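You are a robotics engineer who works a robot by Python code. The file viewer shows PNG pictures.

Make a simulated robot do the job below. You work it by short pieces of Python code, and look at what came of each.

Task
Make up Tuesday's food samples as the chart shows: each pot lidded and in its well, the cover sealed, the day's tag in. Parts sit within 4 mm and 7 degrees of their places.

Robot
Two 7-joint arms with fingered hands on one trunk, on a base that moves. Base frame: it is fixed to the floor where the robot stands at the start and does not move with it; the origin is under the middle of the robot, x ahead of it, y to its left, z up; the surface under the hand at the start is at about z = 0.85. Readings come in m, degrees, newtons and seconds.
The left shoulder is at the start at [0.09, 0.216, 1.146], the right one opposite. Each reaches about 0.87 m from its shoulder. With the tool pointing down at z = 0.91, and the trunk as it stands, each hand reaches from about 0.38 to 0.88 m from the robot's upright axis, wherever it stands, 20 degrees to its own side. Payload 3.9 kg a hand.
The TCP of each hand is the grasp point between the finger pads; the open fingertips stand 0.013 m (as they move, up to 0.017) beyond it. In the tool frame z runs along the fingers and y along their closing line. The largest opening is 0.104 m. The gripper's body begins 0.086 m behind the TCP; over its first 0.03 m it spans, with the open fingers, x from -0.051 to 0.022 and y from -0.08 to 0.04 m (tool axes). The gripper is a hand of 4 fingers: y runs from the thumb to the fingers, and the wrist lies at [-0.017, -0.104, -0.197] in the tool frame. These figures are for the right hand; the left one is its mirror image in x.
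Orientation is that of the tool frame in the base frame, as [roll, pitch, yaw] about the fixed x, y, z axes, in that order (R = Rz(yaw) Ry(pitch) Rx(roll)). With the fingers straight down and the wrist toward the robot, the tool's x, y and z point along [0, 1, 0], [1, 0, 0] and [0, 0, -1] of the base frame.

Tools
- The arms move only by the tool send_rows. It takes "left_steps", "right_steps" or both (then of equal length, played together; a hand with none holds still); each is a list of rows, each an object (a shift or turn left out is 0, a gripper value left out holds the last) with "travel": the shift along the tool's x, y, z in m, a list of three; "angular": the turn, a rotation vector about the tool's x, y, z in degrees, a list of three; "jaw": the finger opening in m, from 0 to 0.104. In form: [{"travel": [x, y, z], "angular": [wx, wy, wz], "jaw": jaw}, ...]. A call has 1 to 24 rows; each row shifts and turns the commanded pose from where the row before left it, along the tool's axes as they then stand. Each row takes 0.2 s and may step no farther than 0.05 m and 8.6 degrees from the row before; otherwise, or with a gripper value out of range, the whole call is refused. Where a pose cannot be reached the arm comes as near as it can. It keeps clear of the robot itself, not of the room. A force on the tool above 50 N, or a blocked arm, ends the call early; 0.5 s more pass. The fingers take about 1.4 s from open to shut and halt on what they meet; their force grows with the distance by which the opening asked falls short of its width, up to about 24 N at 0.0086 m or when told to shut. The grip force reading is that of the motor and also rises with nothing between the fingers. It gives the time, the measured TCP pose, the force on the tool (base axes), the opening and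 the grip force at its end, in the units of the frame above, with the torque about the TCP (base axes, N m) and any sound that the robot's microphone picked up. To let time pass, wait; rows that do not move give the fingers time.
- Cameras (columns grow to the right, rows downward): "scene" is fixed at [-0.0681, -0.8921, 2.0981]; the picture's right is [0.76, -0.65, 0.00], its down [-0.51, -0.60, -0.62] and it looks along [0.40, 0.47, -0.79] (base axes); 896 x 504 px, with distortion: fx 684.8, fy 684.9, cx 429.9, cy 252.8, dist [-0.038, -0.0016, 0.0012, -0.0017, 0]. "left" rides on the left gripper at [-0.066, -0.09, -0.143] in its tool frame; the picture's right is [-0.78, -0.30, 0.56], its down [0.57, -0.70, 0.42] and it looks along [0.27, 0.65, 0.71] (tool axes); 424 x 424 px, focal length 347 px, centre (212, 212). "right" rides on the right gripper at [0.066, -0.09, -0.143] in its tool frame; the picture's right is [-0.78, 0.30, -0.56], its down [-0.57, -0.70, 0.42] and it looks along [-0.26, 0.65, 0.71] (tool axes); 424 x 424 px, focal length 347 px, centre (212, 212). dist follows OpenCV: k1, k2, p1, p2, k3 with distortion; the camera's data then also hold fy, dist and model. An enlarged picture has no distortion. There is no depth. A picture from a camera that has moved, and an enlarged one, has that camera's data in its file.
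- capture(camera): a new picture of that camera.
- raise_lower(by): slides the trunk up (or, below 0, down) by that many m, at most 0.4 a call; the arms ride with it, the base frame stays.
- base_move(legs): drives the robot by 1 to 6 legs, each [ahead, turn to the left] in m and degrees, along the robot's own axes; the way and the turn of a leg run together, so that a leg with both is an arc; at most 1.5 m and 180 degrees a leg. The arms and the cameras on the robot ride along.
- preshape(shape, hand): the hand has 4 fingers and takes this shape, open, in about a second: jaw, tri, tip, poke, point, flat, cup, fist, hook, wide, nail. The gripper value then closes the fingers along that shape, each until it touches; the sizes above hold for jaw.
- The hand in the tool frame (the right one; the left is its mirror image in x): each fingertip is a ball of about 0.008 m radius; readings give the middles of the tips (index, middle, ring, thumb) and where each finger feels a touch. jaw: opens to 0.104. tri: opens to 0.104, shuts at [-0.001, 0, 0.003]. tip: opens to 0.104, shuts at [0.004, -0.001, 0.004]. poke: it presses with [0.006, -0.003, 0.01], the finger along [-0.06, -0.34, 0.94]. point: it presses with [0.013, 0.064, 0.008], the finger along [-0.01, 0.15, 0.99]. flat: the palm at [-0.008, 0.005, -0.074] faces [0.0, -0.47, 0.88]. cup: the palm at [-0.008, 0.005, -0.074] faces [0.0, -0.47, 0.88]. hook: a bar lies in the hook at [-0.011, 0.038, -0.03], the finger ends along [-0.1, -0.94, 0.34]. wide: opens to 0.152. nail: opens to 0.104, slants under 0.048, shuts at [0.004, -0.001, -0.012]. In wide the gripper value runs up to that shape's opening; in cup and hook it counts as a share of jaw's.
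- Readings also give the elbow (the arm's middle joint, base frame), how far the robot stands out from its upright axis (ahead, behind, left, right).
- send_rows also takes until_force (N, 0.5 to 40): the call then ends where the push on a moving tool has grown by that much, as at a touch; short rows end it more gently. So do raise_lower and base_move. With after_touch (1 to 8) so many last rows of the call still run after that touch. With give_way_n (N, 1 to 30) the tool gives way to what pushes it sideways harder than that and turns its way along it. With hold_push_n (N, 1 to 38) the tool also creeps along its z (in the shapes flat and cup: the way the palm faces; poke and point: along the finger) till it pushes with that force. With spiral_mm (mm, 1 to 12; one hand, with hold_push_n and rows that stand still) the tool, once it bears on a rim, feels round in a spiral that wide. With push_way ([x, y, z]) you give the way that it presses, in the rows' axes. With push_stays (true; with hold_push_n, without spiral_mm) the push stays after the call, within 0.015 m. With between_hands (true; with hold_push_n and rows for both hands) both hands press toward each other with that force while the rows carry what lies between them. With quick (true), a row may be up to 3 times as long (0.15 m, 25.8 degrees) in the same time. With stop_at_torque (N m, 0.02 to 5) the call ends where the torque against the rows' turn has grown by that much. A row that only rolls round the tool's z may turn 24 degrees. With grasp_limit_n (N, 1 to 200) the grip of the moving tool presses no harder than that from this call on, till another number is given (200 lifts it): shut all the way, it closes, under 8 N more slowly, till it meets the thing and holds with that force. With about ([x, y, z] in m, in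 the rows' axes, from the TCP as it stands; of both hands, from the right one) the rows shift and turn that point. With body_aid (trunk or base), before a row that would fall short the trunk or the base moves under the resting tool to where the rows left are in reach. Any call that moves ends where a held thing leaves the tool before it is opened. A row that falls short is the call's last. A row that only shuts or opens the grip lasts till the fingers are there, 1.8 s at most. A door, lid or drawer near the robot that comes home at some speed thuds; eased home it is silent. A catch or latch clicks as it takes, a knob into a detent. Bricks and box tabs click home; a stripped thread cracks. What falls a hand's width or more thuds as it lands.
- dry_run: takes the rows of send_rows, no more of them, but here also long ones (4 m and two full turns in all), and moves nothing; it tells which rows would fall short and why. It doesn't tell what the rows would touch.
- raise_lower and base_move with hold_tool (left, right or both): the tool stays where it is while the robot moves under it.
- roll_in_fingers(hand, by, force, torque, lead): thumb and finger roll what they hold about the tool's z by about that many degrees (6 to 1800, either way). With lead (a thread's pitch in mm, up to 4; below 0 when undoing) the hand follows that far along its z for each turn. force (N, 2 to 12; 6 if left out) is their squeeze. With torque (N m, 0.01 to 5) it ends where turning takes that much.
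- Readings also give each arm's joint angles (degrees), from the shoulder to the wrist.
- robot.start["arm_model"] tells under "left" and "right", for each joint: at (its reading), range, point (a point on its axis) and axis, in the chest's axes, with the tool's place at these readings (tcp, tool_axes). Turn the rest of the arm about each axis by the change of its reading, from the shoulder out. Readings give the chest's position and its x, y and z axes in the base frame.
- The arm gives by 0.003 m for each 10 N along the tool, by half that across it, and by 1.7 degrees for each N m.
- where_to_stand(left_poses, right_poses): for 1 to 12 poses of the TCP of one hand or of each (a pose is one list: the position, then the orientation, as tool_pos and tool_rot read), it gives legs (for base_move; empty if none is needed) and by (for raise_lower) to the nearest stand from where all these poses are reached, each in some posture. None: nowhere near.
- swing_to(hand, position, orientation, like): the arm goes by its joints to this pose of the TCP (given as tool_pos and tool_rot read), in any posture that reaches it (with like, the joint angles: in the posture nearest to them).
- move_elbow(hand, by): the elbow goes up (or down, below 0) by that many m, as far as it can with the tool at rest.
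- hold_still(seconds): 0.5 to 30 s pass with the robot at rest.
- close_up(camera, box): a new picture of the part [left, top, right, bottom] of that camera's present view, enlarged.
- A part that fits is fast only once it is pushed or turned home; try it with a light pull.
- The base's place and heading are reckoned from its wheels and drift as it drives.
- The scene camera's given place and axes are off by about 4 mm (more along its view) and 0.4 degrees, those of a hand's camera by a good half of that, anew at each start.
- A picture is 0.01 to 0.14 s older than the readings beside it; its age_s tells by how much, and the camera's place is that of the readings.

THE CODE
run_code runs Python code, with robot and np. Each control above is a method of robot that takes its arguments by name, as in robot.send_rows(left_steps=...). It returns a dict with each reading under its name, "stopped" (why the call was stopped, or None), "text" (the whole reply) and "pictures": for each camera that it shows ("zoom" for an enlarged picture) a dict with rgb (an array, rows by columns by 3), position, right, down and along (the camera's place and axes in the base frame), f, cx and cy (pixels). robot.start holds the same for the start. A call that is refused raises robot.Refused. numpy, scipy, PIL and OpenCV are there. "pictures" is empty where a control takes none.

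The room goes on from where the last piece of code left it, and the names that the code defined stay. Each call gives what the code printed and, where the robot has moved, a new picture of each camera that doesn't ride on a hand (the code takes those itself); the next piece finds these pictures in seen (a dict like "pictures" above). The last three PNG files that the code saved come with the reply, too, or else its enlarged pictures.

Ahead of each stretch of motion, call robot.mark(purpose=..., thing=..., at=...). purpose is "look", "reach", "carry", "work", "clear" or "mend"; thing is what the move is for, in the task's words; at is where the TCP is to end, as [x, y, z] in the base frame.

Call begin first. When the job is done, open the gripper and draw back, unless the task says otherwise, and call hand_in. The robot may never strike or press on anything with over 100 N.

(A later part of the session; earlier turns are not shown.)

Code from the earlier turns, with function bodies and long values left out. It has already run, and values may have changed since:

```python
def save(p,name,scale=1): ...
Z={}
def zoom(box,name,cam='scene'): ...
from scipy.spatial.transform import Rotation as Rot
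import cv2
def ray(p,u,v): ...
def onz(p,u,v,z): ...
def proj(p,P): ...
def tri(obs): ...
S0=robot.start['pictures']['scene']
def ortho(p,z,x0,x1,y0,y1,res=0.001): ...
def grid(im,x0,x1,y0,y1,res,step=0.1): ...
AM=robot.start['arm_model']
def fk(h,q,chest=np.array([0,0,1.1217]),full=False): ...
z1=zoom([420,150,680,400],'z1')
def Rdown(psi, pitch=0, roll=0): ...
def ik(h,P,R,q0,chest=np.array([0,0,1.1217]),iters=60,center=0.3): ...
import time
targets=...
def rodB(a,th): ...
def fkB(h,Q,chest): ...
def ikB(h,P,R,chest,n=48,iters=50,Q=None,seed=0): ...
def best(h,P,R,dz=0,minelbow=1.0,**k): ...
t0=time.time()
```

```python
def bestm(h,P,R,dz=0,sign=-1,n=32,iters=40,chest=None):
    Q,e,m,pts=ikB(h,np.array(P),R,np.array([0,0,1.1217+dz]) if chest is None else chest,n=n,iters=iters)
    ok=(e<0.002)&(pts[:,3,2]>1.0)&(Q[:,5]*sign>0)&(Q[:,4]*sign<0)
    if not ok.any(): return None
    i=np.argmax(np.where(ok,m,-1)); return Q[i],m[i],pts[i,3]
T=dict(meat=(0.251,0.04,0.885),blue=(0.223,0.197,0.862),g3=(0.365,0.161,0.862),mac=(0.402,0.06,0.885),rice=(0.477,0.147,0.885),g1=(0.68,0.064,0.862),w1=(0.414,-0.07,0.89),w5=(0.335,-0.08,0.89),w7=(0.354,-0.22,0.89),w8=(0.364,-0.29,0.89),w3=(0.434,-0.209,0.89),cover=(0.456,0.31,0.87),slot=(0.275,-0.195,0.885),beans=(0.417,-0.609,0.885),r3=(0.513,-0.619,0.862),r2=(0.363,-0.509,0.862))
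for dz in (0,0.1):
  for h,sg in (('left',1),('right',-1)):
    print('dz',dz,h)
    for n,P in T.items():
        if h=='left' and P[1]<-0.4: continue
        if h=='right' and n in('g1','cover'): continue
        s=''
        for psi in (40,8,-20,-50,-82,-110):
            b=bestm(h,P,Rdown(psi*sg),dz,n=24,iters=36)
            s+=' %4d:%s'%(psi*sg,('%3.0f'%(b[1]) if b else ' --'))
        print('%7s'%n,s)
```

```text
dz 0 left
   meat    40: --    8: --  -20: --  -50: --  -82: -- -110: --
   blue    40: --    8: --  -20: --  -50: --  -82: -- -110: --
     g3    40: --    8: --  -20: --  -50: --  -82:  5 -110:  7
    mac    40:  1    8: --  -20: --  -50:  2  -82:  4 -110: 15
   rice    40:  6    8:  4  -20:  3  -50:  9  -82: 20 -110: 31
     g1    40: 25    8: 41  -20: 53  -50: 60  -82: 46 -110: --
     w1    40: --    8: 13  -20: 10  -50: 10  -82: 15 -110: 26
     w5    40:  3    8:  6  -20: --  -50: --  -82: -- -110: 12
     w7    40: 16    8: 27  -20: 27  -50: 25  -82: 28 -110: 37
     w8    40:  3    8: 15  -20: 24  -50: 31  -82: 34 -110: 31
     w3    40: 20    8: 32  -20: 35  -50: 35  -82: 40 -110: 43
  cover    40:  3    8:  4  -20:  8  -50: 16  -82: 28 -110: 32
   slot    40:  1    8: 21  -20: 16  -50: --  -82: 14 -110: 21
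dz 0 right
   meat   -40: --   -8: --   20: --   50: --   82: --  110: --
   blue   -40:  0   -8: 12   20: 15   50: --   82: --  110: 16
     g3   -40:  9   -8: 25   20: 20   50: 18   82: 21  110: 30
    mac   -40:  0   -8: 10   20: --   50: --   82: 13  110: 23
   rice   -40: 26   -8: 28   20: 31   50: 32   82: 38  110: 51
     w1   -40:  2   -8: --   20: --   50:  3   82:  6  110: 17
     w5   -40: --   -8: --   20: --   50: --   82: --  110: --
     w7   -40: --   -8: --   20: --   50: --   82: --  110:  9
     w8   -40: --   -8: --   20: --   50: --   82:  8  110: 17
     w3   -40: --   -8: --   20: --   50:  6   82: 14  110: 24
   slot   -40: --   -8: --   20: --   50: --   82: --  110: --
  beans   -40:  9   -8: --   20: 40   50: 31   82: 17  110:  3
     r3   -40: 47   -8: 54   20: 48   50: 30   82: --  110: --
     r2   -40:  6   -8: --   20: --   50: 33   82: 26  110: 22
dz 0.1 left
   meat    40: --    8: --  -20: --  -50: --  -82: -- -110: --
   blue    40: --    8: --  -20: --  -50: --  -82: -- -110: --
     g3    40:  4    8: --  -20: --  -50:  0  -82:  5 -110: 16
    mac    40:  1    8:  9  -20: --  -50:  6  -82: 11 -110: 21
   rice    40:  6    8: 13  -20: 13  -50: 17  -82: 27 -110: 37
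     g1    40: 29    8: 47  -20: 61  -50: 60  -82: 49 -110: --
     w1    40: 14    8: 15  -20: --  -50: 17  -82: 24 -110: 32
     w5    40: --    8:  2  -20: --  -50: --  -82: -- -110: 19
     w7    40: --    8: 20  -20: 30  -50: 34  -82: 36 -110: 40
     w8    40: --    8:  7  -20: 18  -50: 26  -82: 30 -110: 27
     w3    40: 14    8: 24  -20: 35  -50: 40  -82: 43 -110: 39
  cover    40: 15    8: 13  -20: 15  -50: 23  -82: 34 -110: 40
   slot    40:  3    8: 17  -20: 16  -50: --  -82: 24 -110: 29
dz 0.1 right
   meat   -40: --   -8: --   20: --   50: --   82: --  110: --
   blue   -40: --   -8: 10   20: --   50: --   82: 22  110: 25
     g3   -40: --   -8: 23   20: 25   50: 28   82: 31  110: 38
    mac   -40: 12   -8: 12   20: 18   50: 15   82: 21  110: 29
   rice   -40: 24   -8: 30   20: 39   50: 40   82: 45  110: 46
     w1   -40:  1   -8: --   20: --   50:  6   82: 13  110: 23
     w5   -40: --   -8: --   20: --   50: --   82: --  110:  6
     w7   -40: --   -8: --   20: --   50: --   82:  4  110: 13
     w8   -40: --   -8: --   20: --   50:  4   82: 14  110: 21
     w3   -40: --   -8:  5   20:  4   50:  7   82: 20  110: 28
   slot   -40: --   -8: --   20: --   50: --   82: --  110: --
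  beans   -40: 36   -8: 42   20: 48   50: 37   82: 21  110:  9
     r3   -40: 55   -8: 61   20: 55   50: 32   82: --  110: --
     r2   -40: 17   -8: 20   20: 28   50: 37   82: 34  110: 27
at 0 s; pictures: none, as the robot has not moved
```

```python
ST={'r':robot.start}
def pose(h,r=None):
    r=r or ST['r']
    return np.array(r[h+'_tool_pos']),Rot.from_euler('xyz',r[h+'_tool_rot'],degrees=True).as_matrix()
def rows_from(P0,R0,poses):
    rows=[]
    for w in poses:
        P,R=np.array(w[0],float),w[1]
        row={'travel':[float(x) for x in R0.T@(P-P0)],'angular':[float(x) for x in np.degrees(Rot.from_matrix(R0.T@R).as_rotvec())]}
        if len(w)>2 and w[2] is not None: row['jaw']=float(w[2])
        rows.append(row);P0,R0=P,R
    return rows
def dry(h,poses):
    P0,R0=pose(h)
    r=robot.dry_run(**{h+'_steps':rows_from(P0,R0,poses)})
    return r
def up(P,z): return (P[0],P[1],z)
W={1:(0.414,-0.069),2:(0.424,-0.139),3:(0.434,-0.209),4:(0.444,-0.279),5:(0.335,-0.081),6:(0.344,-0.151),7:(0.354,-0.221),8:(0.364,-0.291)}
def route(src,ps,dst,pd,zs=0.885,zd=0.89):
    return [(up(src,0.96),Rdown(ps)),(up(src,zs),Rdown(ps)),(up(src,0.96),Rdown(ps)),(up(dst,0.96),Rdown(pd)),(up(dst,zd),Rdown(pd)),(up(dst,0.96),Rdown(pd))]
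r=dry('left',route((0.633,-0.079),-40,W[5],-40)+route((0.673,0.186),-10,W[6],-40)+route((0.591,0.161),-10,W[1],-40)+route((0.477,0.147),-10,W[2],-40)); print(r['text']); print(r.keys())
r=dry('left',route((0.402,0.06),-40,W[4],-40)+route((0.506,0.008),-40,W[8],-40)+route((0.251,0.04),-40,W[7],-40)); print(r['text'])
r=dry('right',route((0.417,-0.609),0,W[3],8)+route((0.49,-0.473),0,W[6],8)+route((0.363,-0.509),0,W[7],8)); print(r['text'])
```

```text
every row is in reach
left fingertips at the last pose, as now bent (base frame): [[0.463, -0.186, 0.957], [0.478, -0.169, 0.956], [0.493, -0.151, 0.96], [0.379, -0.101, 0.958]]
dict_keys(['stopped', 'text', 'every row is in reach', 'left fingertips at the last pose, as now bent (base frame)', 'pictures'])
left hand would fall short: row 13, 14, 15, 16 (row 13: joint 4 at its end (1 is at the shoulder); short by 0.079 m and 0.0 degrees; another posture of the arm reaches the last pose; with body_aid the robot looks for a place from which the rows are in reach)
left fingertips at the last pose, as now bent (base frame): [[0.393, -0.268, 0.957], [0.408, -0.251, 0.956], [0.424, -0.233, 0.96], [0.309, -0.183, 0.958]]
right hand would fall short: row 4, 5, 6, 7, 10, 11, 12, 13, 15, 16, 17, 18 (row 4: joint 2, 4 at its end (1 is at the shoulder); short by 0.175 m and 4.0 degrees; another posture of the arm reaches the last pose; with body_aid the robot looks for a place from which the rows are in reach)
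right fingertips at the last pose, as now bent (base frame): [[0.41, -0.2, 0.957], [0.415, -0.223, 0.956], [0.417, -0.247, 0.96], [0.294, -0.228, 0.959]]
at 0 s; pictures: scene
```

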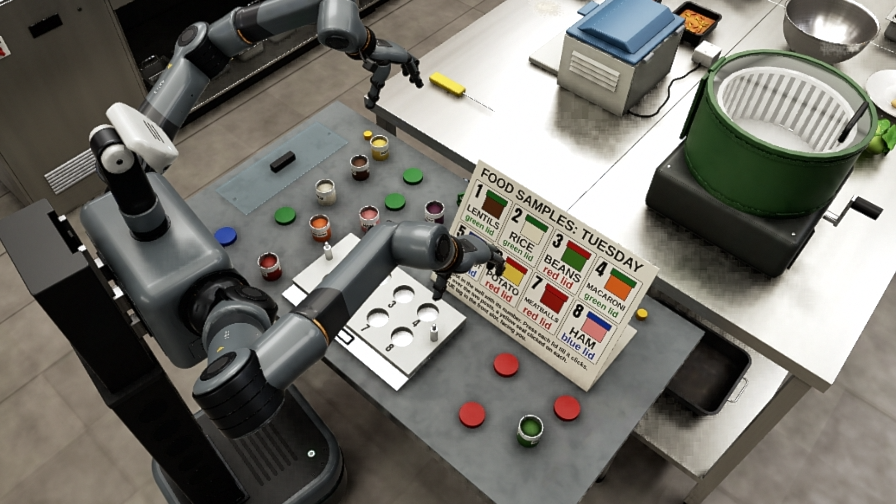

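```python
def sh(P,d): return (P[0]+d,P[1])
def rt(src,ps,dst,pd,d,zs=0.885,zd=0.89,dz=0):
    src,dst=sh(src,d),sh(dst,d)
    return [(up(src,0.95-dz),Rdown(ps)),(up(src,zs-dz),Rdown(ps)),(up(dst,0.95-dz),Rdown(pd)),(up(dst,zd-dz),Rdown(pd))]
def first(r): return r['text'].split('\n')[0][:260]
for d,dz in ((0.08,0),(0.12,0),(0.10,0.08)):
    print('back',d,dz)
    print(' L pots',first(dry('left',rt((0.633,-0.079),-30,W[5],-30,d,dz=dz)+rt((0.673,0.186),-10,W[6],-40,d,dz=dz)+rt((0.591,0.161),-10,W[1],-40,d,dz=dz)+rt((0.477,0.147),-10,W[2],-40,d,dz=dz))))
    print(' L pots2',first(dry('left',rt((0.402,0.06),-40,W[4],-40,d,dz=dz)+rt((0.506,0.008),-40,W[8],-40,d,dz=dz)+rt((0.251,0.04),-40,W[7],-40,d,dz=dz))))
    print(' L lids',first(dry('left',rt((0.68,0.064),-10,W[1],-40,d,0.86,dz=dz)+rt((0.365,0.161),-10,W[4],-40,d,0.86,dz=dz)+rt((0.223,0.197),20,W[5],-40,d,0.86,dz=dz)+rt((0.689,0.26),0,(0.362,-0.03),-40,d,0.86,dz=dz))))
    for pd in (8,50,90):
        print(' R',pd,first(dry('right',rt((0.417,-0.609),0,W[3],pd,d,dz=dz)+rt((0.49,-0.473),0,W[6],pd,d,0.86,dz=dz)+rt((0.363,-0.509),0,W[7],pd,d,0.86,dz=dz)+rt((0.513,-0.619),0,W[3],pd,d,0.86,dz=dz))))
```

```text
back 0.08 0
 L pots every row is in reach
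 L pots2 left hand would fall short: row 10 (row 10: joint 4 at its end (1 is at the shoulder); short by 0.055 m and 0.0 degrees; another posture of the arm reaches the last pose; with body_aid the robot looks for a place from which the rows are in reach)
 L lids left hand would fall short: row 9, 10, 11 (row 9: joint 1, 4 at its end (1 is at the shoulder); short by 0.109 m and 12.0 degrees; another posture of the arm reaches the last pose; with body_aid the robot looks for a place from which the rows are in reach)
 R 8 right hand would fall short: row 7, 9, 11 (row 7: joint 4, 6 at its end (1 is at the shoulder); short by 0.044 m and 1.0 degrees; another posture of the arm reaches the last pose; with body_aid the robot looks for a place from which the rows are in reach)
 R 50 right hand would fall short: row 7 (row 7: joint 4, 6 at its end (1 is at the shoulder); short by 0.011 m and 1.0 degrees; another posture of the arm reaches the last pose; with body_aid the robot looks for a place from which the rows are in reach)
 R 90 every row is in reach
back 0.12 0
 L pots left hand would fall short: row 1, 2, 5, 6 (row 1: joint 7 at its end (1 is at the shoulder); short by 0.033 m and 3.0 degrees; another posture of the arm reaches the last pose; with body_aid the robot looks for a place from which the rows are in reach)
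 L pots2 every row is in reach
 L lids left hand would fall short: row 2, 9, 10, 11, 13, 14 (row 2: joint 7 at its end (1 is at the shoulder); short by 0.012 m and 0.0 degrees; another posture of the arm reaches the last pose; with body_aid the robot looks for a place from which the rows are in rea
 R 8 every row is in reach
 R 50 every row is in reach
 R 90 every row is in reach
back 0.1 0.08
 L pots left hand would fall short: row 1, 2, 5, 6 (row 1: joint 7 at its end (1 is at the shoulder); short by 0.017 m and 1.0 degrees; another posture of the arm reaches the last pose; with body_aid the robot looks for a place from which the rows are in reach)
 L pots2 every row is in reach
 L lids left hand would fall short: row 9, 10, 11, 14 (row 9: joint 4 at its end (1 is at the shoulder); short by 0.071 m and 8.0 degrees; another posture of the arm reaches the last pose; with body_aid the robot looks for a place from which the rows are in reach)
 R 8 every row is in reach
 R 50 every row is in reach
 R 90 every row is in reach
at 0 s; pictures: scene
```

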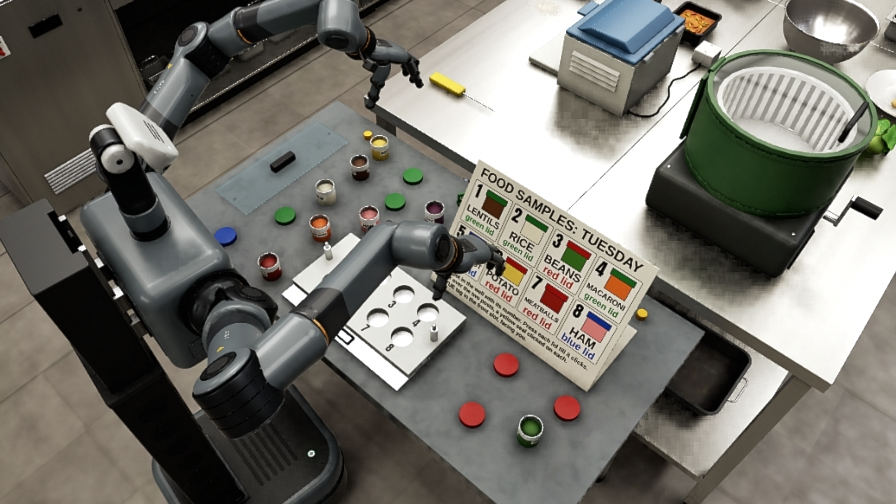

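```python
def ok(h,poses):
    t=dry(h,poses)['text']
    return 'ok' if t.startswith('every') else t.split('short by ')[1].split(';')[0].replace(' m and ','/').replace(' degrees','')
d=0.12
for h,items in (('left',dict(beet=(0.633,-0.079,0.885),potato=(0.673,0.186,0.885),g1=(0.68,0.064,0.86),seal=(0.689,0.26,0.86),blue=(0.223,0.197,0.86),g3=(0.365,0.161,0.86),meat=(0.251,0.04,0.885),cover=(0.456,0.31,0.865),coverdst=(0.385,-0.183,0.93),w4=(0.444,-0.279,0.89),slot=(0.275,-0.195,0.88))),('right',dict(blue=(0.223,0.197,0.86),meat=(0.251,0.04,0.885),w5=(0.335,-0.08,0.9),post=(0.407,-0.338,0.93)))):
    for n,P in items.items():
        print(h,n,{psi:ok(h,[(up(sh(P,d),0.97),Rdown(psi)),(up(sh(P,d),P[2]),Rdown(psi))]) for psi in ((98,50,20,8,-20,-50,-82) if h=='left' else (0,30,60,90))})
```

```text
left beet {98: '0.117/41.0', 50: '0.059/10.0', 20: '0.01/1.0', 8: 'ok', -20: 'ok', -50: '0.103/19.0', -82: '0.164/48.0'}
left potato {98: '0.085/26.0', 50: 'ok', 20: 'ok', 8: 'ok', -20: '0.078/5.0', -50: '0.17/26.0', -82: '0.215/54.0'}
left g1 {98: '0.107/36.0', 50: '0.041/7.0', 20: '0.007/0.0', 8: 'ok', -20: '0.044/3.0', -50: '0.139/24.0', -82: '0.185/52.0'}
left seal {98: '0.098/26.0', 50: '0.009/1.0', 20: 'ok', 8: 'ok', -20: '0.127/7.0', -50: '0.211/28.0', -82: '0.256/56.0'}
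left blue {98: 'ok', 50: 'ok', 20: '0.054/3.0', 8: '0.054/1.0', -20: '0.006/0.0', -50: '0.071/9.0', -82: '0.175/38.0'}
left g3 {98: 'ok', 50: 'ok', 20: 'ok', 8: 'ok', -20: 'ok', -50: '0.061/11.0', -82: '0.139/42.0'}
left meat {98: 'ok', 50: 'ok', 20: 'ok', 8: 'ok', -20: 'ok', -50: 'ok', -82: '0.101/27.0'}
left cover {98: 'ok', 50: 'ok', 20: 'ok', 8: 'ok', -20: '0.04/3.0', -50: '0.162/23.0', -82: '0.219/51.0'}
left coverdst {98: '0.07/21.0', 50: 'ok', 20: 'ok', 8: 'ok', -20: 'ok', -50: 'ok', -82: '0.099/26.0'}
left w4 {98: '0.164/43.0', 50: '0.098/14.0', 20: '0.047/2.0', 8: '0.021/0.0', -20: 'ok', -50: 'ok', -82: '0.14/31.0'}
left slot {98: '0.07/18.0', 50: 'ok', 20: 'ok', 8: 'ok', -20: 'ok', -50: 'ok', -82: '0.038/9.0'}
right blue {0: '0.524/0.0', 30: '0.517/27.0', 60: '0.505/52.0', 90: '0.474/73.0'}
right meat {0: '0.37/0.0', 30: '0.358/25.0', 60: '0.342/48.0', 90: '0.021/4.0'}
right w5 {0: '0.23/0.0', 30: '0.186/18.0', 60: 'ok', 90: 'ok'}
right post {0: 'ok', 30: 'ok', 60: 'ok', 90: 'ok'}
at 0 s; pictures: scene
```

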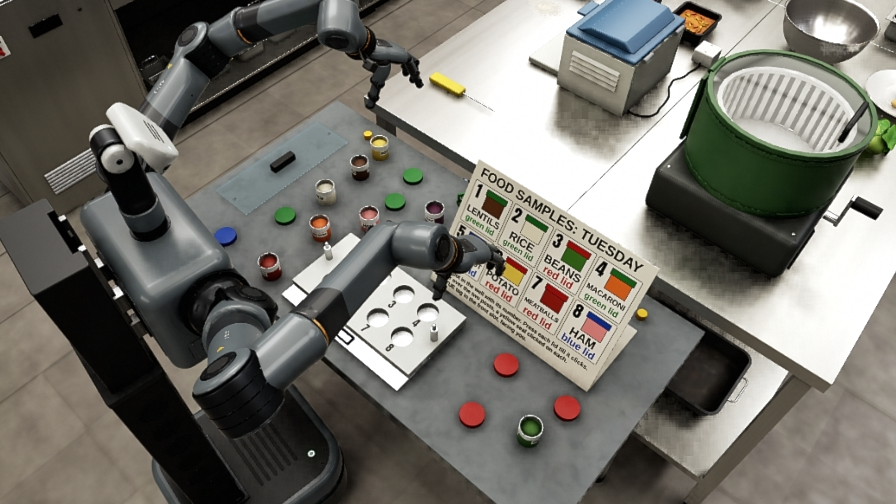

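```python
for d in (0.10,0.11):
    print('back',d)
    print(' L pots',first(dry('left',rt((0.633,-0.079),-20,W[5],-20,d)+rt((0.673,0.186),8,W[6],-20,d)+rt((0.591,0.161),8,W[1],-20,d)+rt((0.477,0.147),0,W[2],-20,d)+rt((0.402,0.06),-10,W[4],-30,d)+rt((0.506,0.008),-20,W[8],-30,d))))
    for ps in (40,8,-20): print(' L meat',ps,first(dry('left',rt((0.506,0.008),-20,W[8],-30,d)+rt((0.251,0.04),ps,W[7],-20,d))))
    for ps in (90,60): print(' L lids',ps,first(dry('left',rt((0.68,0.064),0,W[1],-20,d,0.86)+rt((0.365,0.161),0,W[4],-30,d,0.86)+rt((0.223,0.197),ps,W[5],8,d,0.86)+rt((0.456,0.31),98,(0.385,-0.183),8,d,0.865,0.93)+rt((0.689,0.26),10,(0.362,-0.03),0,d,0.86))))
    for pd in (8,30,50):
        print(' R',pd,first(dry('right',rt((0.417,-0.609),0,W[3],pd,d)+rt((0.49,-0.473),0,W[6],pd,d,0.86)+rt((0.363,-0.509),0,W[7],pd,d,0.86)+rt((0.513,-0.619),0,W[3],pd,d,0.86))))
def p6(P,R): return [float(x) for x in P]+[float(x) for x in Rot.from_matrix(R).as_euler('xyz',degrees=True)]
print(robot.where_to_stand(right_poses=[p6((0.799,-0.574,0.86),Rdown(40))])['text'])
print(robot.where_to_stand(left_poses=[p6((0.76,-0.17,0.88),Rdown(-20))])['text'])
```

```text
back 0.1
Traceback (most recent call last):
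  File "code14", line 4, in <module>
    print(' L pots',first(dry('left',rt((0.633,-0.079),-20,W[5],-20,d)+rt((0.673,0.186),8,W[6],-20,d)+rt((0.591,0.161),8,W[1],-20,d)+rt((0.477,0.147),0,W[2],-20,d)+rt((0.402,0.06),-10,W[4],-30,d)+rt((0.506,0.008),-20,W[8],-30,d))))
                          ~~~^^^^^^^^^^^^^^^^^^^^^^^^^^^^^^^^^^^^^^^^^^^^^^^^^^^^^^^^^^^^^^^^^^^^^^^^^^^^^^^^^^^^^^^^^^^^^^^^^^^^^^^^^^^^^^^^^^^^^^^^^^^^^^^^^^^^^^^^^^^^^^^^^^^^^^^^^^^^^^^^^^^^^^^^^^^^^^^^^^^^^^^^^^^^^^^^^^^^^^^^
  File "code11", line 16, in dry
    r=robot.dry_run(**{h+'_steps':rows_from(P0,R0,poses)})
Refused: row 21 goes too far
at 0 s; pictures: scene
```

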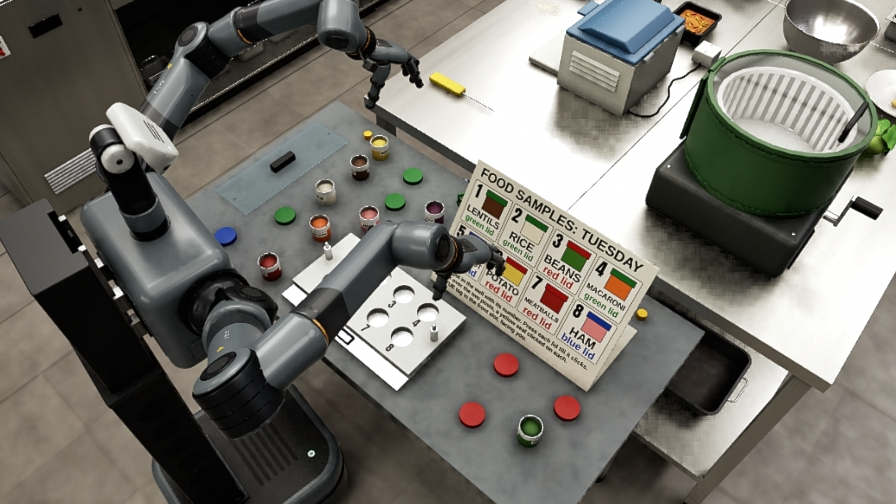

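```python
for d in (0.10,):
    print('back',d)
    print(' L pots',first(dry('left',rt((0.633,-0.079),-20,W[5],-20,d)+rt((0.673,0.186),8,W[6],-20,d)+rt((0.591,0.161),8,W[1],-20,d)+rt((0.477,0.147),0,W[2],-20,d))))
    print(' L pots',first(dry('left',rt((0.402,0.06),-10,W[4],-30,d)+rt((0.506,0.008),-20,W[8],-30,d))))
    for ps in (40,8,-20): print(' L meat',ps,first(dry('left',rt((0.506,0.008),-20,W[8],-30,d)+rt((0.251,0.04),ps,W[7],-20,d))))
    for ps in (90,60): print(' L lids',ps,first(dry('left',rt((0.68,0.064),0,W[1],-20,d,0.86)+rt((0.365,0.161),0,W[4],-30,d,0.86)+rt((0.223,0.197),ps,W[5],8,d,0.86))))
    print(' L cover',first(dry('left',rt((0.456,0.31),98,(0.385,-0.183),8,d,0.865,0.93)+rt((0.689,0.26),10,(0.362,-0.03),0,d,0.86))))
    for pd in (8,30,50):
        print(' R',pd,first(dry('right',rt((0.417,-0.609),0,W[3],pd,d)+rt((0.49,-0.473),0,W[6],pd,d,0.86)+rt((0.363,-0.509),0,W[7],pd,d,0.86)+rt((0.513,-0.619),0,W[3],pd,d,0.86))))
def p6(P,R): return [float(x) for x in P]+[float(x) for x in Rot.from_matrix(R).as_euler('xyz',degrees=True)]
print(robot.where_to_stand(right_poses=[p6((0.799,-0.574,0.86),Rdown(40))])['text'])
print(robot.where_to_stand(left_poses=[p6((0.76,-0.17,0.88),Rdown(-20))])['text'])
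```

```text
back 0.1
 L pots every row is in reach
 L pots every row is in reach
 L meat 40 every row is in reach
 L meat 8 every row is in reach
 L meat -20 every row is in reach
 L lids 90 every row is in reach
 L lids 60 every row is in reach
 L cover every row is in reach
 R 8 right hand would fall short: row 7 (row 7: joint 4, 6 at its end (1 is at the shoulder); short by 0.008 m and 0.0 degrees; another posture of the arm reaches the last pose; with body_aid the robot looks for a place from which the rows are in reach)
 R 30 every row is in reach
 R 50 every row is in reach
legs: [[0.0, -33.7], [0.2704, 0.0], [0.0, 33.7]]
by: 0.0
legs: [[0.0, -26.6], [0.1677, 0.0], [0.0, 26.6]]
by: 0.0
at 0 s; pictures: scene
```

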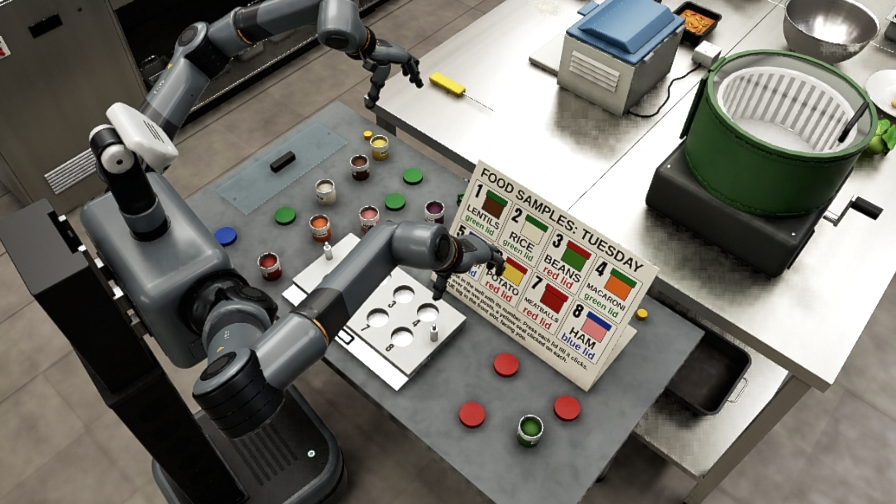

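```python
def brief(r,hs=('left','right')):
    ST['r']=r
    print('t',r.get('t'),'stopped',r.get('stopped'),{k:v for k,v in r.items() if 'sound' in k or 'heard' in k})
    for h in hs:
        if h+'_tool_pos' in r: print(' ',h,r[h+'_tool_pos'],r[h+'_tool_rot'],'F',r[h+'_force'],'T',r[h+'_ft_torque'],'w',r[h+'_width'],'g',r[h+'_grip_force'],'q',r[h+'_joint angles'])
robot.mark(purpose='reach',thing='stand from which the pots and wells are in reach',at=[0.505,0.028,1.183])
r=robot.base_move(legs=[[-0.10,0]]); print(r['text'])
r=robot.preshape(shape='tri',hand='left')
r=robot.preshape(shape='tri',hand='right'); ST['r']=r; print(r['text'])
```

```text
t: 1.5
left_tool_pos: [0.5026, 0.0255, 1.1835]
left_tool_rot: [180.0, 0.0, 89.9]
left_force: [-0.2, -0.2, -0.4]
left_ft_torque: [-0.02, -0.01, -0.01]
left_width: 0.1038
left_grip_force: 0.0
left_shape: jaw
left_fingertips: [[-0.0113, 0.0591, 0.0028], [0.0111, 0.0601, 0.0038], [0.0352, 0.0589, 0.0005], [-0.0003, -0.0599, 0.0007]]
left_joint angles: [102.1, 48.7, -58.1, 76.1, -105.0, 92.3, -132.3]
left_elbow: [0.2413, 0.3163, 1.2501]
right_tool_pos: [0.3479, -0.3678, 1.0788]
right_tool_rot: [179.9, 0.0, 90.0]
right_force: [-0.1, 0.1, 0.1]
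right_ft_torque: [0.01, 0.02, 0.02]
right_width: 0.1037
right_grip_force: 0.0
right_shape: jaw
right_fingertips: [[0.012, 0.0593, 0.0018], [-0.0103, 0.06, 0.0032], [-0.0345, 0.0606, -0.0002], [-0.0003, -0.06, 0.0007]]
right_joint angles: [49.2, 138.5, -38.6, 137.5, 111.5, -44.9, 31.3]
right_elbow: [-0.1, -0.4327, 1.3043]
trunk travel left (down, up): [-0.575, 0.365]
robot x, y, heading: [-0.0989, 0.0012, -0.1]
stands out: [0.681, 0.235, 0.393, 0.514]
chest position: [-0.1017, -0.0016, 1.1223]
chest axes: [[1.0, -0.001, 0.0019], [0.001, 1.0, 0.0001], [-0.0019, -0.0001, 1.0]]
t: 3.3
left_tool_pos: [0.5056, 0.0255, 1.1834]
left_tool_rot: [-179.9, 0.0, 89.9]
left_force: [0.3, -0.5, 0.4]
left_ft_torque: [0.02, 0.03, 0.0]
left_width: 0.1038
left_grip_force: 0.2
left_shape: tri
left_fingertips: [[-0.0113, 0.0591, 0.0028], [0.0111, 0.0601, 0.0038], [0.0303, -0.0067, -0.0534], [-0.0003, -0.0599, 0.0007]]
left_joint angles: [102.1, 48.7, -58.1, 76.1, -105.0, 92.3, -132.3]
left_elbow: [0.2413, 0.3163, 1.2501]
right_tool_pos: [0.3492, -0.3667, 1.078]
right_tool_rot: [180.0, 0.0, 89.9]
right_force: [-0.4, 0.1, 0.1]
right_ft_torque: [0.0, 0.02, -0.02]
right_width: 0.1038
right_grip_force: 0.0
right_shape: tri
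right_fingertips: [[0.012, 0.0593, 0.0018], [-0.0103, 0.06, 0.0032], [-0.03, -0.0076, -0.0485], [-0.0003, -0.06, 0.0007]]
right_joint angles: [49.2, 138.4, -38.6, 137.4, 111.5, -44.9, 31.4]
right_elbow: [-0.1023, -0.435, 1.3055]
trunk travel left (down, up): [-0.575, 0.365]
robot x, y, heading: [-0.0988, 0.0012, -0.1]
stands out: [0.683, 0.235, 0.393, 0.514]
chest position: [-0.1015, -0.0008, 1.1219]
chest axes: [[1.0, -0.001, -0.0002], [0.001, 1.0, 0.0001], [0.0002, -0.0001, 1.0]]
at 3 s; pictures: scene
```

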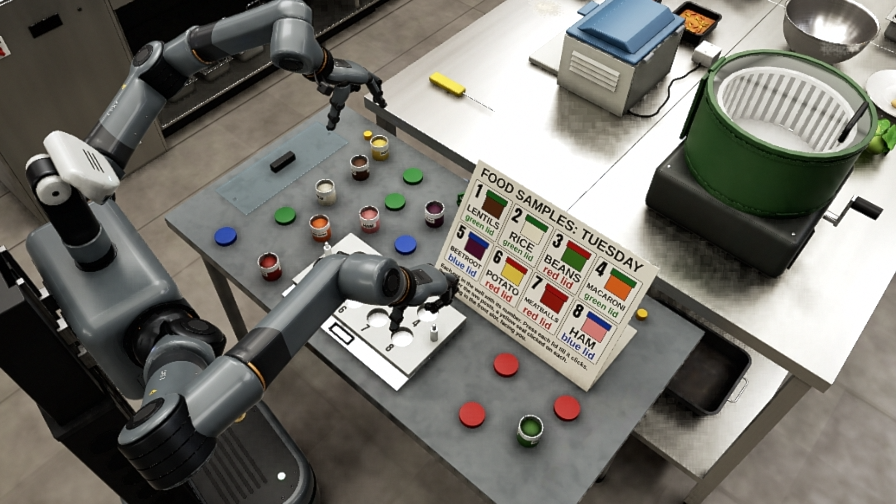

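```python
PICS={}
def hi(cam,name,box=(0,0,424,424),n=3):
    """mosaic of close-ups -> one sharp picture"""
    x0,y0,x1,y1=box; tiles=[]
    for i in range(n):
        for j in range(n):
            b=[x0+(x1-x0)*j/n,y0+(y1-y0)*i/n,x0+(x1-x0)*(j+1)/n,y0+(y1-y0)*(i+1)/n]
            tiles.append(robot.close_up(camera=cam,box=[float(v) for v in b])['pictures']['zoom'])
    return tiles
t0=time.time()
tl=hi('left','a',n=2); print(time.time()-t0)
for t in tl: print({k:(v if k!='rgb' else v.shape) for k,v in t.items()})
l=robot.capture(camera='left'); print(l['text']); l=l['pictures']['left']; save(l,'l.png',2)
rr=robot.capture(camera='right')['pictures']['right']; save(rr,'r.png',2)
```

```text
3.4335670471191406
{'position': array([ 0.4165, -0.04  ,  1.3255]), 'right': array([-0.2966, -0.7763, -0.5563]), 'down': array([-0.6999,  0.573 , -0.4263]), 'along': array([ 0.6497,  0.2629, -0.7133]), 'f': 693.3, 'cx': 424.0, 'cy': 424.0, 'age_s': 0.062, 'rgb': (424, 424, 3)}
{'position': array([ 0.4165, -0.04  ,  1.3255]), 'right': array([-0.2966, -0.7763, -0.5563]), 'down': array([-0.6999,  0.573 , -0.4263]), 'along': array([ 0.6497,  0.2629, -0.7133]), 'f': 693.3, 'cx': 0.0, 'cy': 424.0, 'age_s': 0.062, 'rgb': (424, 424, 3)}
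{'position': array([ 0.4165, -0.04  ,  1.3255]), 'right': array([-0.2966, -0.7763, -0.5563]), 'down': array([-0.6999,  0.573 , -0.4263]), 'along': array([ 0.6497,  0.2629, -0.7133]), 'f': 693.3, 'cx': 424.0, 'cy': 0.0, 'age_s': 0.062, 'rgb': (424, 424, 3)}
{'position': array([ 0.4165, -0.04  ,  1.3255]), 'right': array([-0.2966, -0.7763, -0.5563]), 'down': array([-0.6999,  0.573 , -0.4263]), 'along': array([ 0.6497,  0.2629, -0.7133]), 'f': 693.3, 'cx': 0.0, 'cy': 0.0, 'age_s': 0.062, 'rgb': (424, 424, 3)}
taken
at 3 s; pictures: l.png, r.png
```

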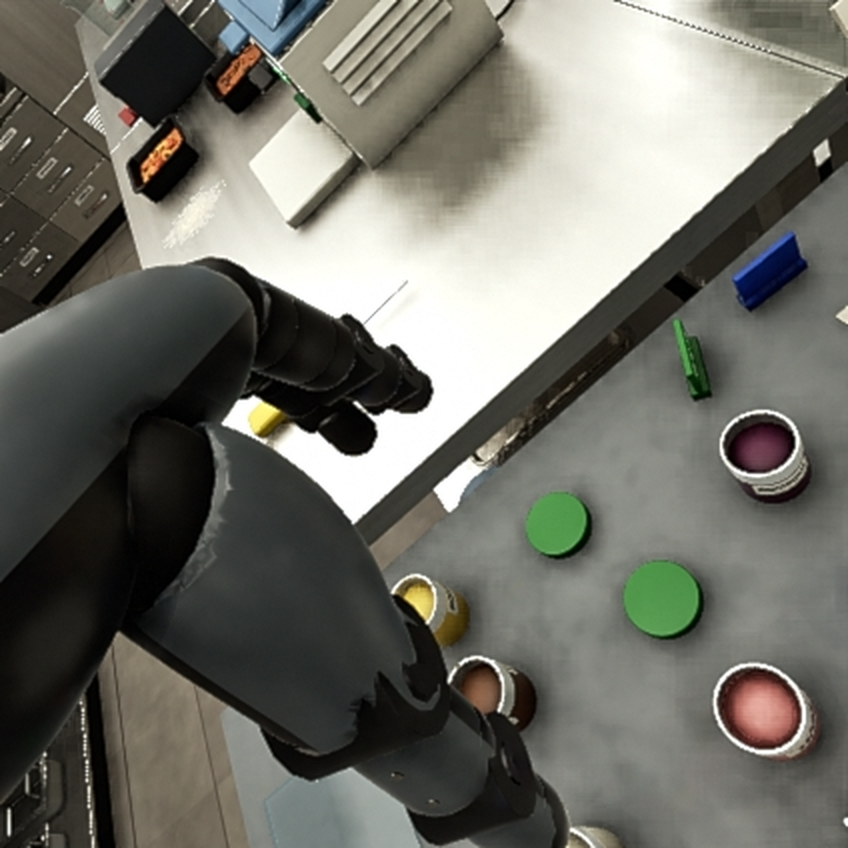

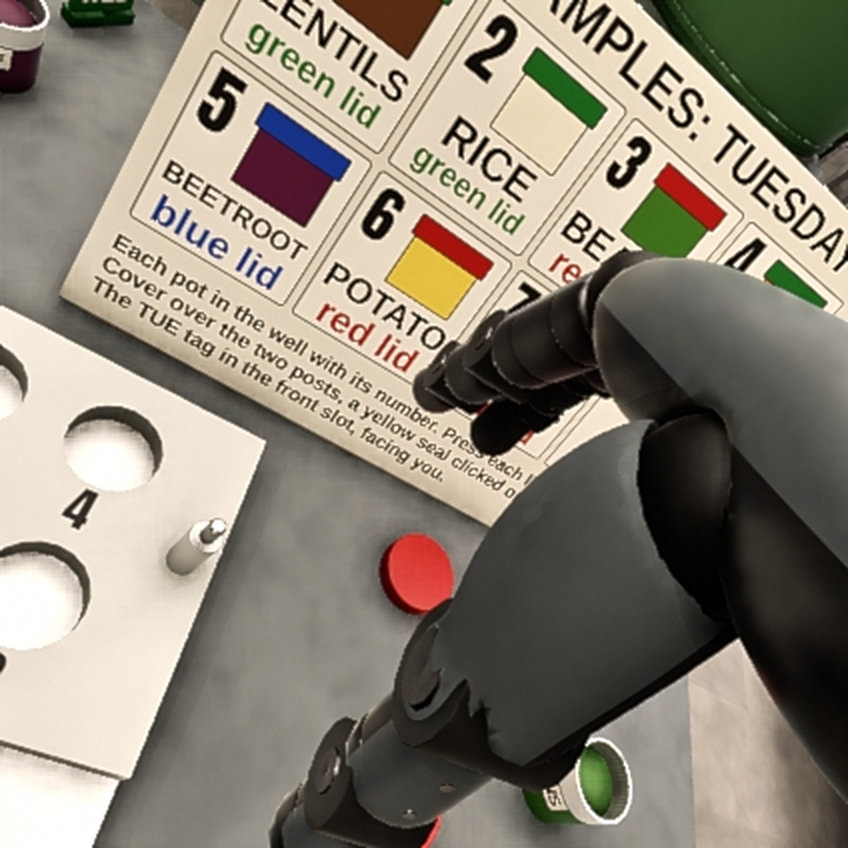

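```python
def mosaic(cam,name,k=3,box=None):
    """sharp picture at k times the resolution, from tiles; box in tile indices (i0,i1,j0,j1)"""
    out=np.zeros((424*k,424*k,3),np.uint8); s=424/k
    i0,i1,j0,j1=box or (0,k,0,k)
    for i in range(i0,i1):
        for j in range(j0,j1):
            t=robot.close_up(camera=cam,box=[j*s,i*s,(j+1)*s,(i+1)*s])['pictures']['zoom']
            ox=212*k-t['cx']; oy=212*k-t['cy']; sc=346.65*k/t['f']
            if abs(sc-1)<2e-3 and abs(ox-round(ox))<0.11 and abs(oy-round(oy))<0.11:
                ox,oy=int(round(ox)),int(round(oy)); out[oy:oy+424,ox:ox+424]=t['rgb']
            else:
                M=np.array([[sc,0,212*k-sc*t['cx']+0.5*sc-0.5],[0,sc,212*k-sc*t['cy']+0.5*sc-0.5]])
                w=cv2.warpAffine(t['rgb'],M,(424*k,424*k),flags=cv2.INTER_CUBIC,borderMode=cv2.BORDER_REPLICATE)
                out[i*424:(i+1)*424,j*424:(j+1)*424]=w[i*424:(i+1)*424,j*424:(j+1)*424]
    p={kk:t[kk] for kk in('position','right','down','along')}
    p.update(rgb=out,f=346.65*k,cx=212*k-0.5,cy=212*k-0.5,cam=cam,read={kk:v for kk,v in ST['r'].items() if kk not in('pictures','text')},cmd=tuple(np.copy(x) for x in CMD[cam]))
    PICS[name]=p; return p
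CMD={'left':(np.array([0.5045,0.0262,1.1827]),Rdown(-0.1)),'right':(np.array([0.3492,-0.3667,1.078]),Rdown(-0.1))}
mosaic('left','L1',3,(0,3,1,3)); mosaic('right','R1',3,(0,3,0,3))
def slerp(Ra,Rb,s): return Ra@Rot.from_rotvec(s*Rot.from_matrix(Ra.T@Rb).as_rotvec()).as_matrix()
def path(h,wps,blend=0.04,vmax=0.042,wmax=7.5,n=None,start=None):
    """poses along a corner-blended line through the waypoints [(P,R)], eased at both ends"""
    P0,R0=start or CMD[h]
    Ps=[np.array(P0,float)]+[np.array(w[0],float) for w in wps]; Rs=[R0]+[w[1] for w in wps]
    m=len(Ps)-1; L=[max(np.linalg.norm(Ps[i+1]-Ps[i]),1e-6) for i in range(m)]
    def lin(u):
        i=min(int(u),m-1); return Ps[i]+(Ps[i+1]-Ps[i])*(u-i)
    def at(u):
        P=lin(u)
        for i in range(1,m):
            a=min(blend/L[i-1],0.5); b=min(blend/L[i],0.5)
            if i-a<u<i+b:
                s=(u-i+a)/a*0.5 if u<i else 0.5+(u-i)/b*0.5
                P=(1-s)**2*lin(i-a)+2*s*(1-s)*Ps[i]+s*s*lin(i+b)
        i=min(int(u),m-1); return P,slerp(Rs[i],Rs[i+1],u-i)
    us=np.linspace(0,m,100*m+1); D=[at(u) for u in us]
    c=np.r_[0,np.cumsum([max(np.linalg.norm(D[i+1][0]-D[i][0])/vmax,np.degrees(Rot.from_matrix(D[i][1].T@D[i+1][1]).magnitude())/wmax,1e-9) for i in range(len(us)-1)])]
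    def wts(n):
        w=np.ones(n)
        if n>=3: w[0]=0.55; w[-1]=0.4
        if n>=6: w[-2]=0.75; w[1]=0.9
        return w
    if n is None:
        n=1
        while wts(n).sum()<c[-1]: n+=1
    w=wts(n); s=np.cumsum(w)/w.sum()*c[-1]
    out=[at(u) for u in np.interp(s,c,us)]; out[-1]=(Ps[-1],Rs[-1]); return out
def send(poses,jaw={},quiet=False,check=True,**kw):
    args={}
    for h,ps in poses.items():
        rows=rows_from(*CMD[h],ps)
        if h in jaw:
            j=jaw[h]
            if np.isscalar(j): rows[0]['jaw']=float(j)
            else:
                for i,v in j.items(): rows[i]['jaw']=float(v)
        args[h+'_steps']=rows
    if check:
        t=robot.dry_run(**args)['text']
        if not t.startswith('every'): raise RuntimeError(t)
    r=robot.send_rows(**args,**kw); ST['r']=r
    for h,ps in poses.items():
        CMD[h]=(np.array(ps[-1][0],float),ps[-1][1])
        if r['stopped'] or any(k in kw for k in('hold_push_n','give_way_n')): CMD[h]=pose(h,r)
    if not quiet: brief(r,tuple(poses))
    return r
def go(h,wps,jaw=None,blend=0.04,vmax=0.042,**kw):
    return send({h:path(h,wps,blend,vmax)},{} if jaw is None else {h:jaw},**kw)
def go2(wl,wr,jaw={},blend=0.04,**kw):
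    n=max(len(path('left',wl,blend)),len(path('right',wr,blend)))
    return send({'left':path('left',wl,blend,n=n),'right':path('right',wr,blend,n=n)},jaw,**kw)
robot.mark(purpose='reach',thing='beetroot pot (left hand), beans pot (right hand)',at=[0.615,-0.07,0.98])
r=go2([((0.615,-0.070,0.98),Rdown(-22))],[((0.395,-0.605,0.99),Rdown(0))],jaw={'left':0.07,'right':0.07})
print(r['left_fingertips'],r['right_fingertips'])
save(mosaic('left','L2'),'l.png'); save(mosaic('right','R2'),'r.png')
```

```text
t 5.5 stopped None {}
  left [0.6154, -0.0722, 0.9807] [179.9, 0.0, 68.0] F [0.1, 0.4, 0.6] T [0.01, -0.01, -0.01] w 0.0718 g 0.0 q [88.6, 24.0, -63.6, 46.3, -107.5, 61.7, -160.6]
  right [0.3956, -0.6058, 0.9897] [180.0, 0.0, 90.0] F [-0.5, 0.2, -1.5] T [0.0, -0.01, 0.01] w 0.0702 g 0.2 q [47.4, 118.4, -59.8, 95.3, 121.2, -43.0, -11.6]
[[-0.0105, 0.0433, 0.0034], [0.0107, 0.0425, 0.004], [0.0303, -0.0067, -0.0534], [0.0, -0.0438, 0.0023]] [[0.01, 0.043, 0.0042], [-0.0113, 0.0431, 0.0041], [-0.029, -0.0067, -0.0544], [0.0001, -0.0437, 0.0032]]
at 6 s; pictures: scene, l.png, r.png
```

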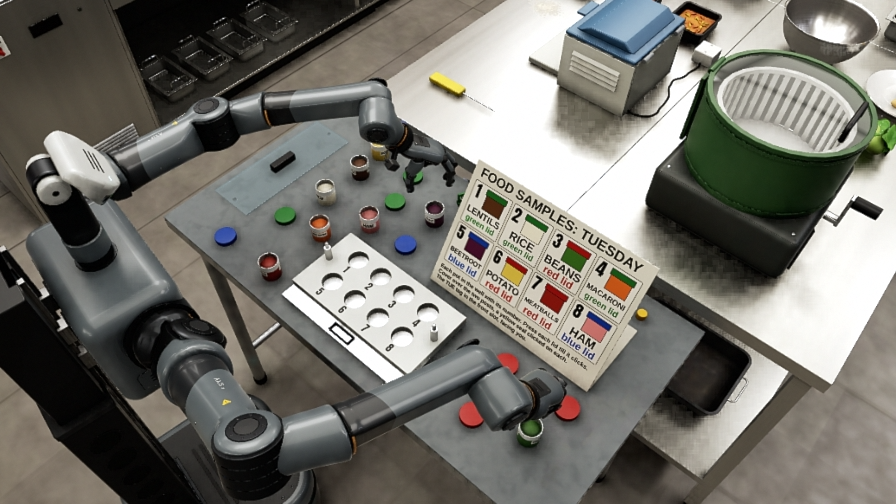

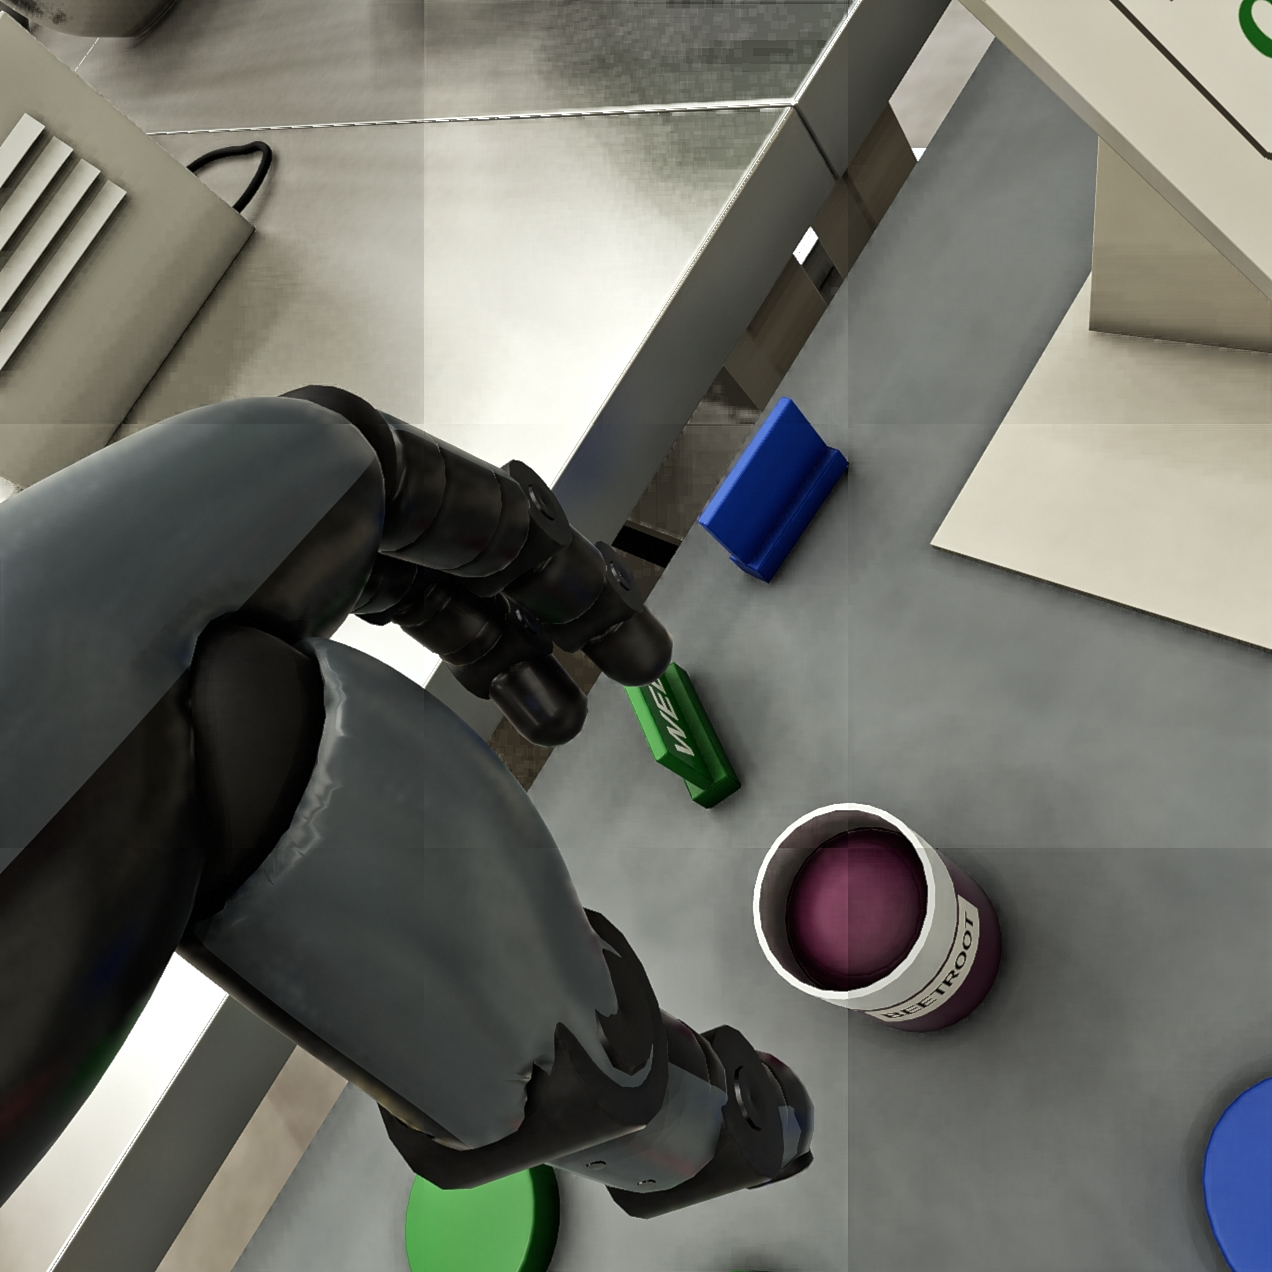

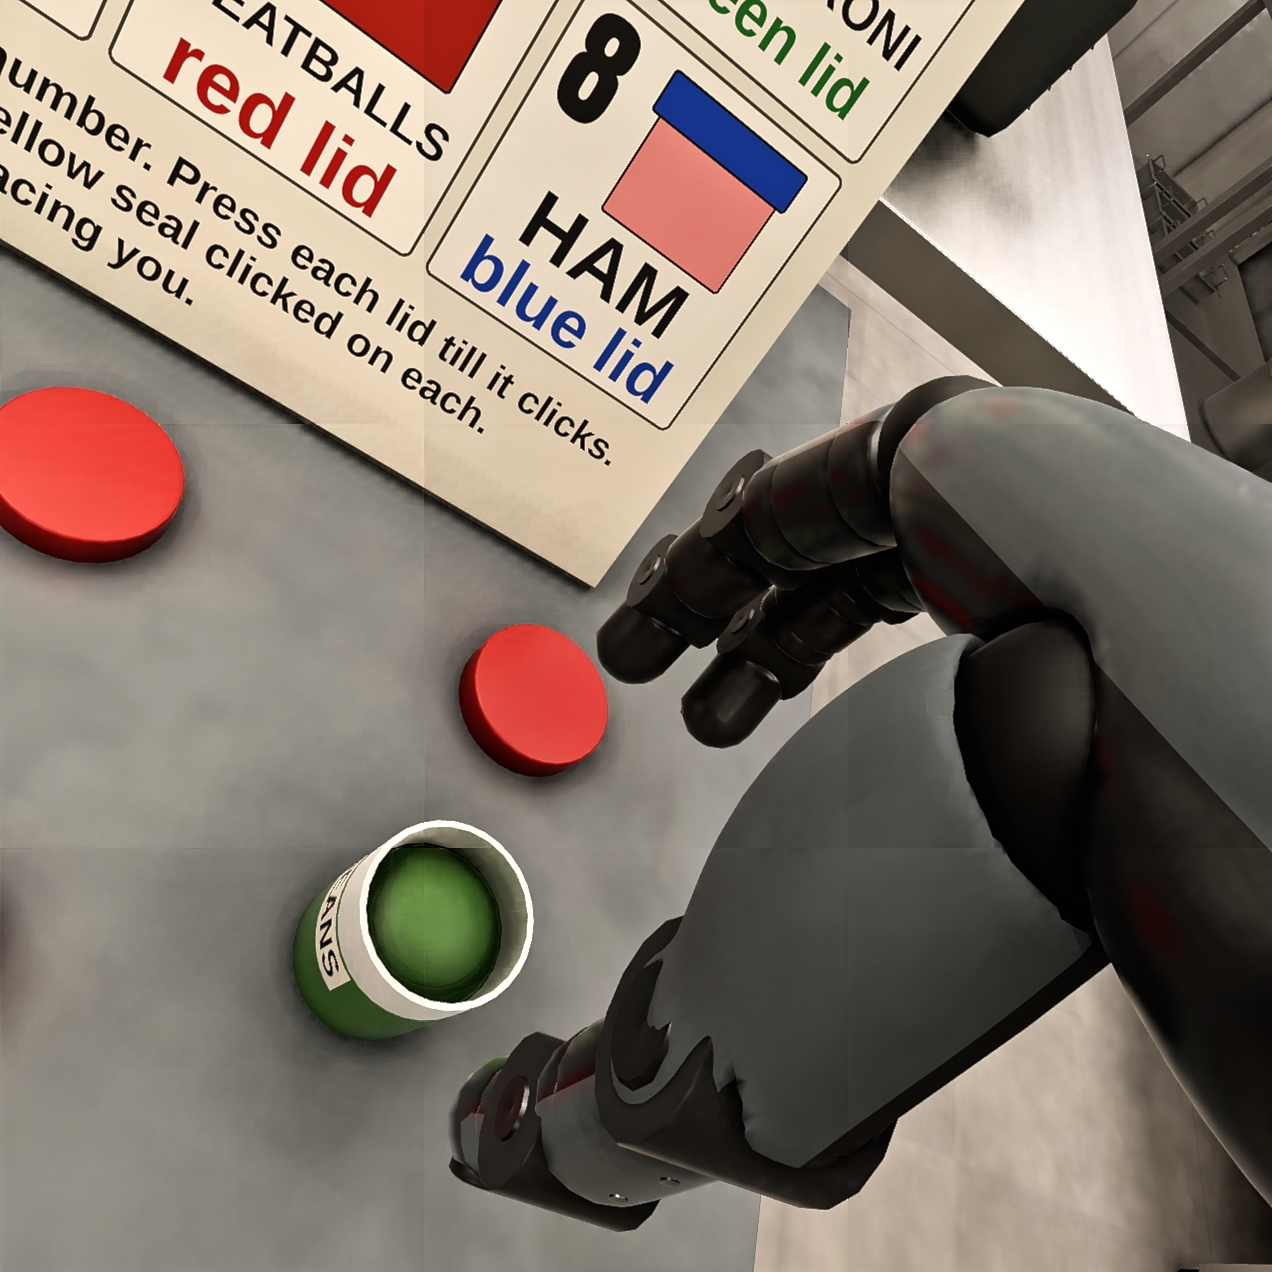

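```python
def szoom(P,name,w=150):
    u,v=proj(S0,P); hgt=w*504/896
    p=robot.close_up(camera='scene',box=[float(u-w/2),float(v-hgt/2),float(u+w/2),float(v+hgt/2)])['pictures']['zoom']
    p=dict(p); p['cam']='scene'; p['cx']-=0.5; p['cy']-=0.5; PICS[name]=p; return p
save(szoom((0.385,-0.09,0.88),'S_trayL',160),'a.png')
save(szoom((0.39,-0.27,0.88),'S_trayR',160),'b.png')
save(szoom((0.29,-0.195,0.86),'S_slot',150),'c.png')
szoom((0.56,-0.04,0.87),'S_beet'); szoom((0.40,0.10,0.875),'S_mac'); szoom((0.24,0.11,0.875),'S_meat'); szoom((0.61,0.15,0.875),'S_pot'); szoom((0.46,-0.62,0.875),'S_beans')
print({k:(v if k!='rgb' else v.shape) for k,v in PICS['S_trayL'].items()})
```

```text
{'position': array([-0.0681, -0.8921,  2.0981]), 'right': array([ 0.7641, -0.645 ,  0.    ]), 'down': array([-0.5084, -0.6023, -0.6155]), 'along': array([ 0.397 ,  0.4703, -0.7882]), 'f': 3831.0, 'cx': 880.4, 'cy': 160.7, 'age_s': 0.086, 'rgb': (506, 896, 3), 'cam': 'scene'}
at 6 s; pictures: a.png, b.png, c.png
```

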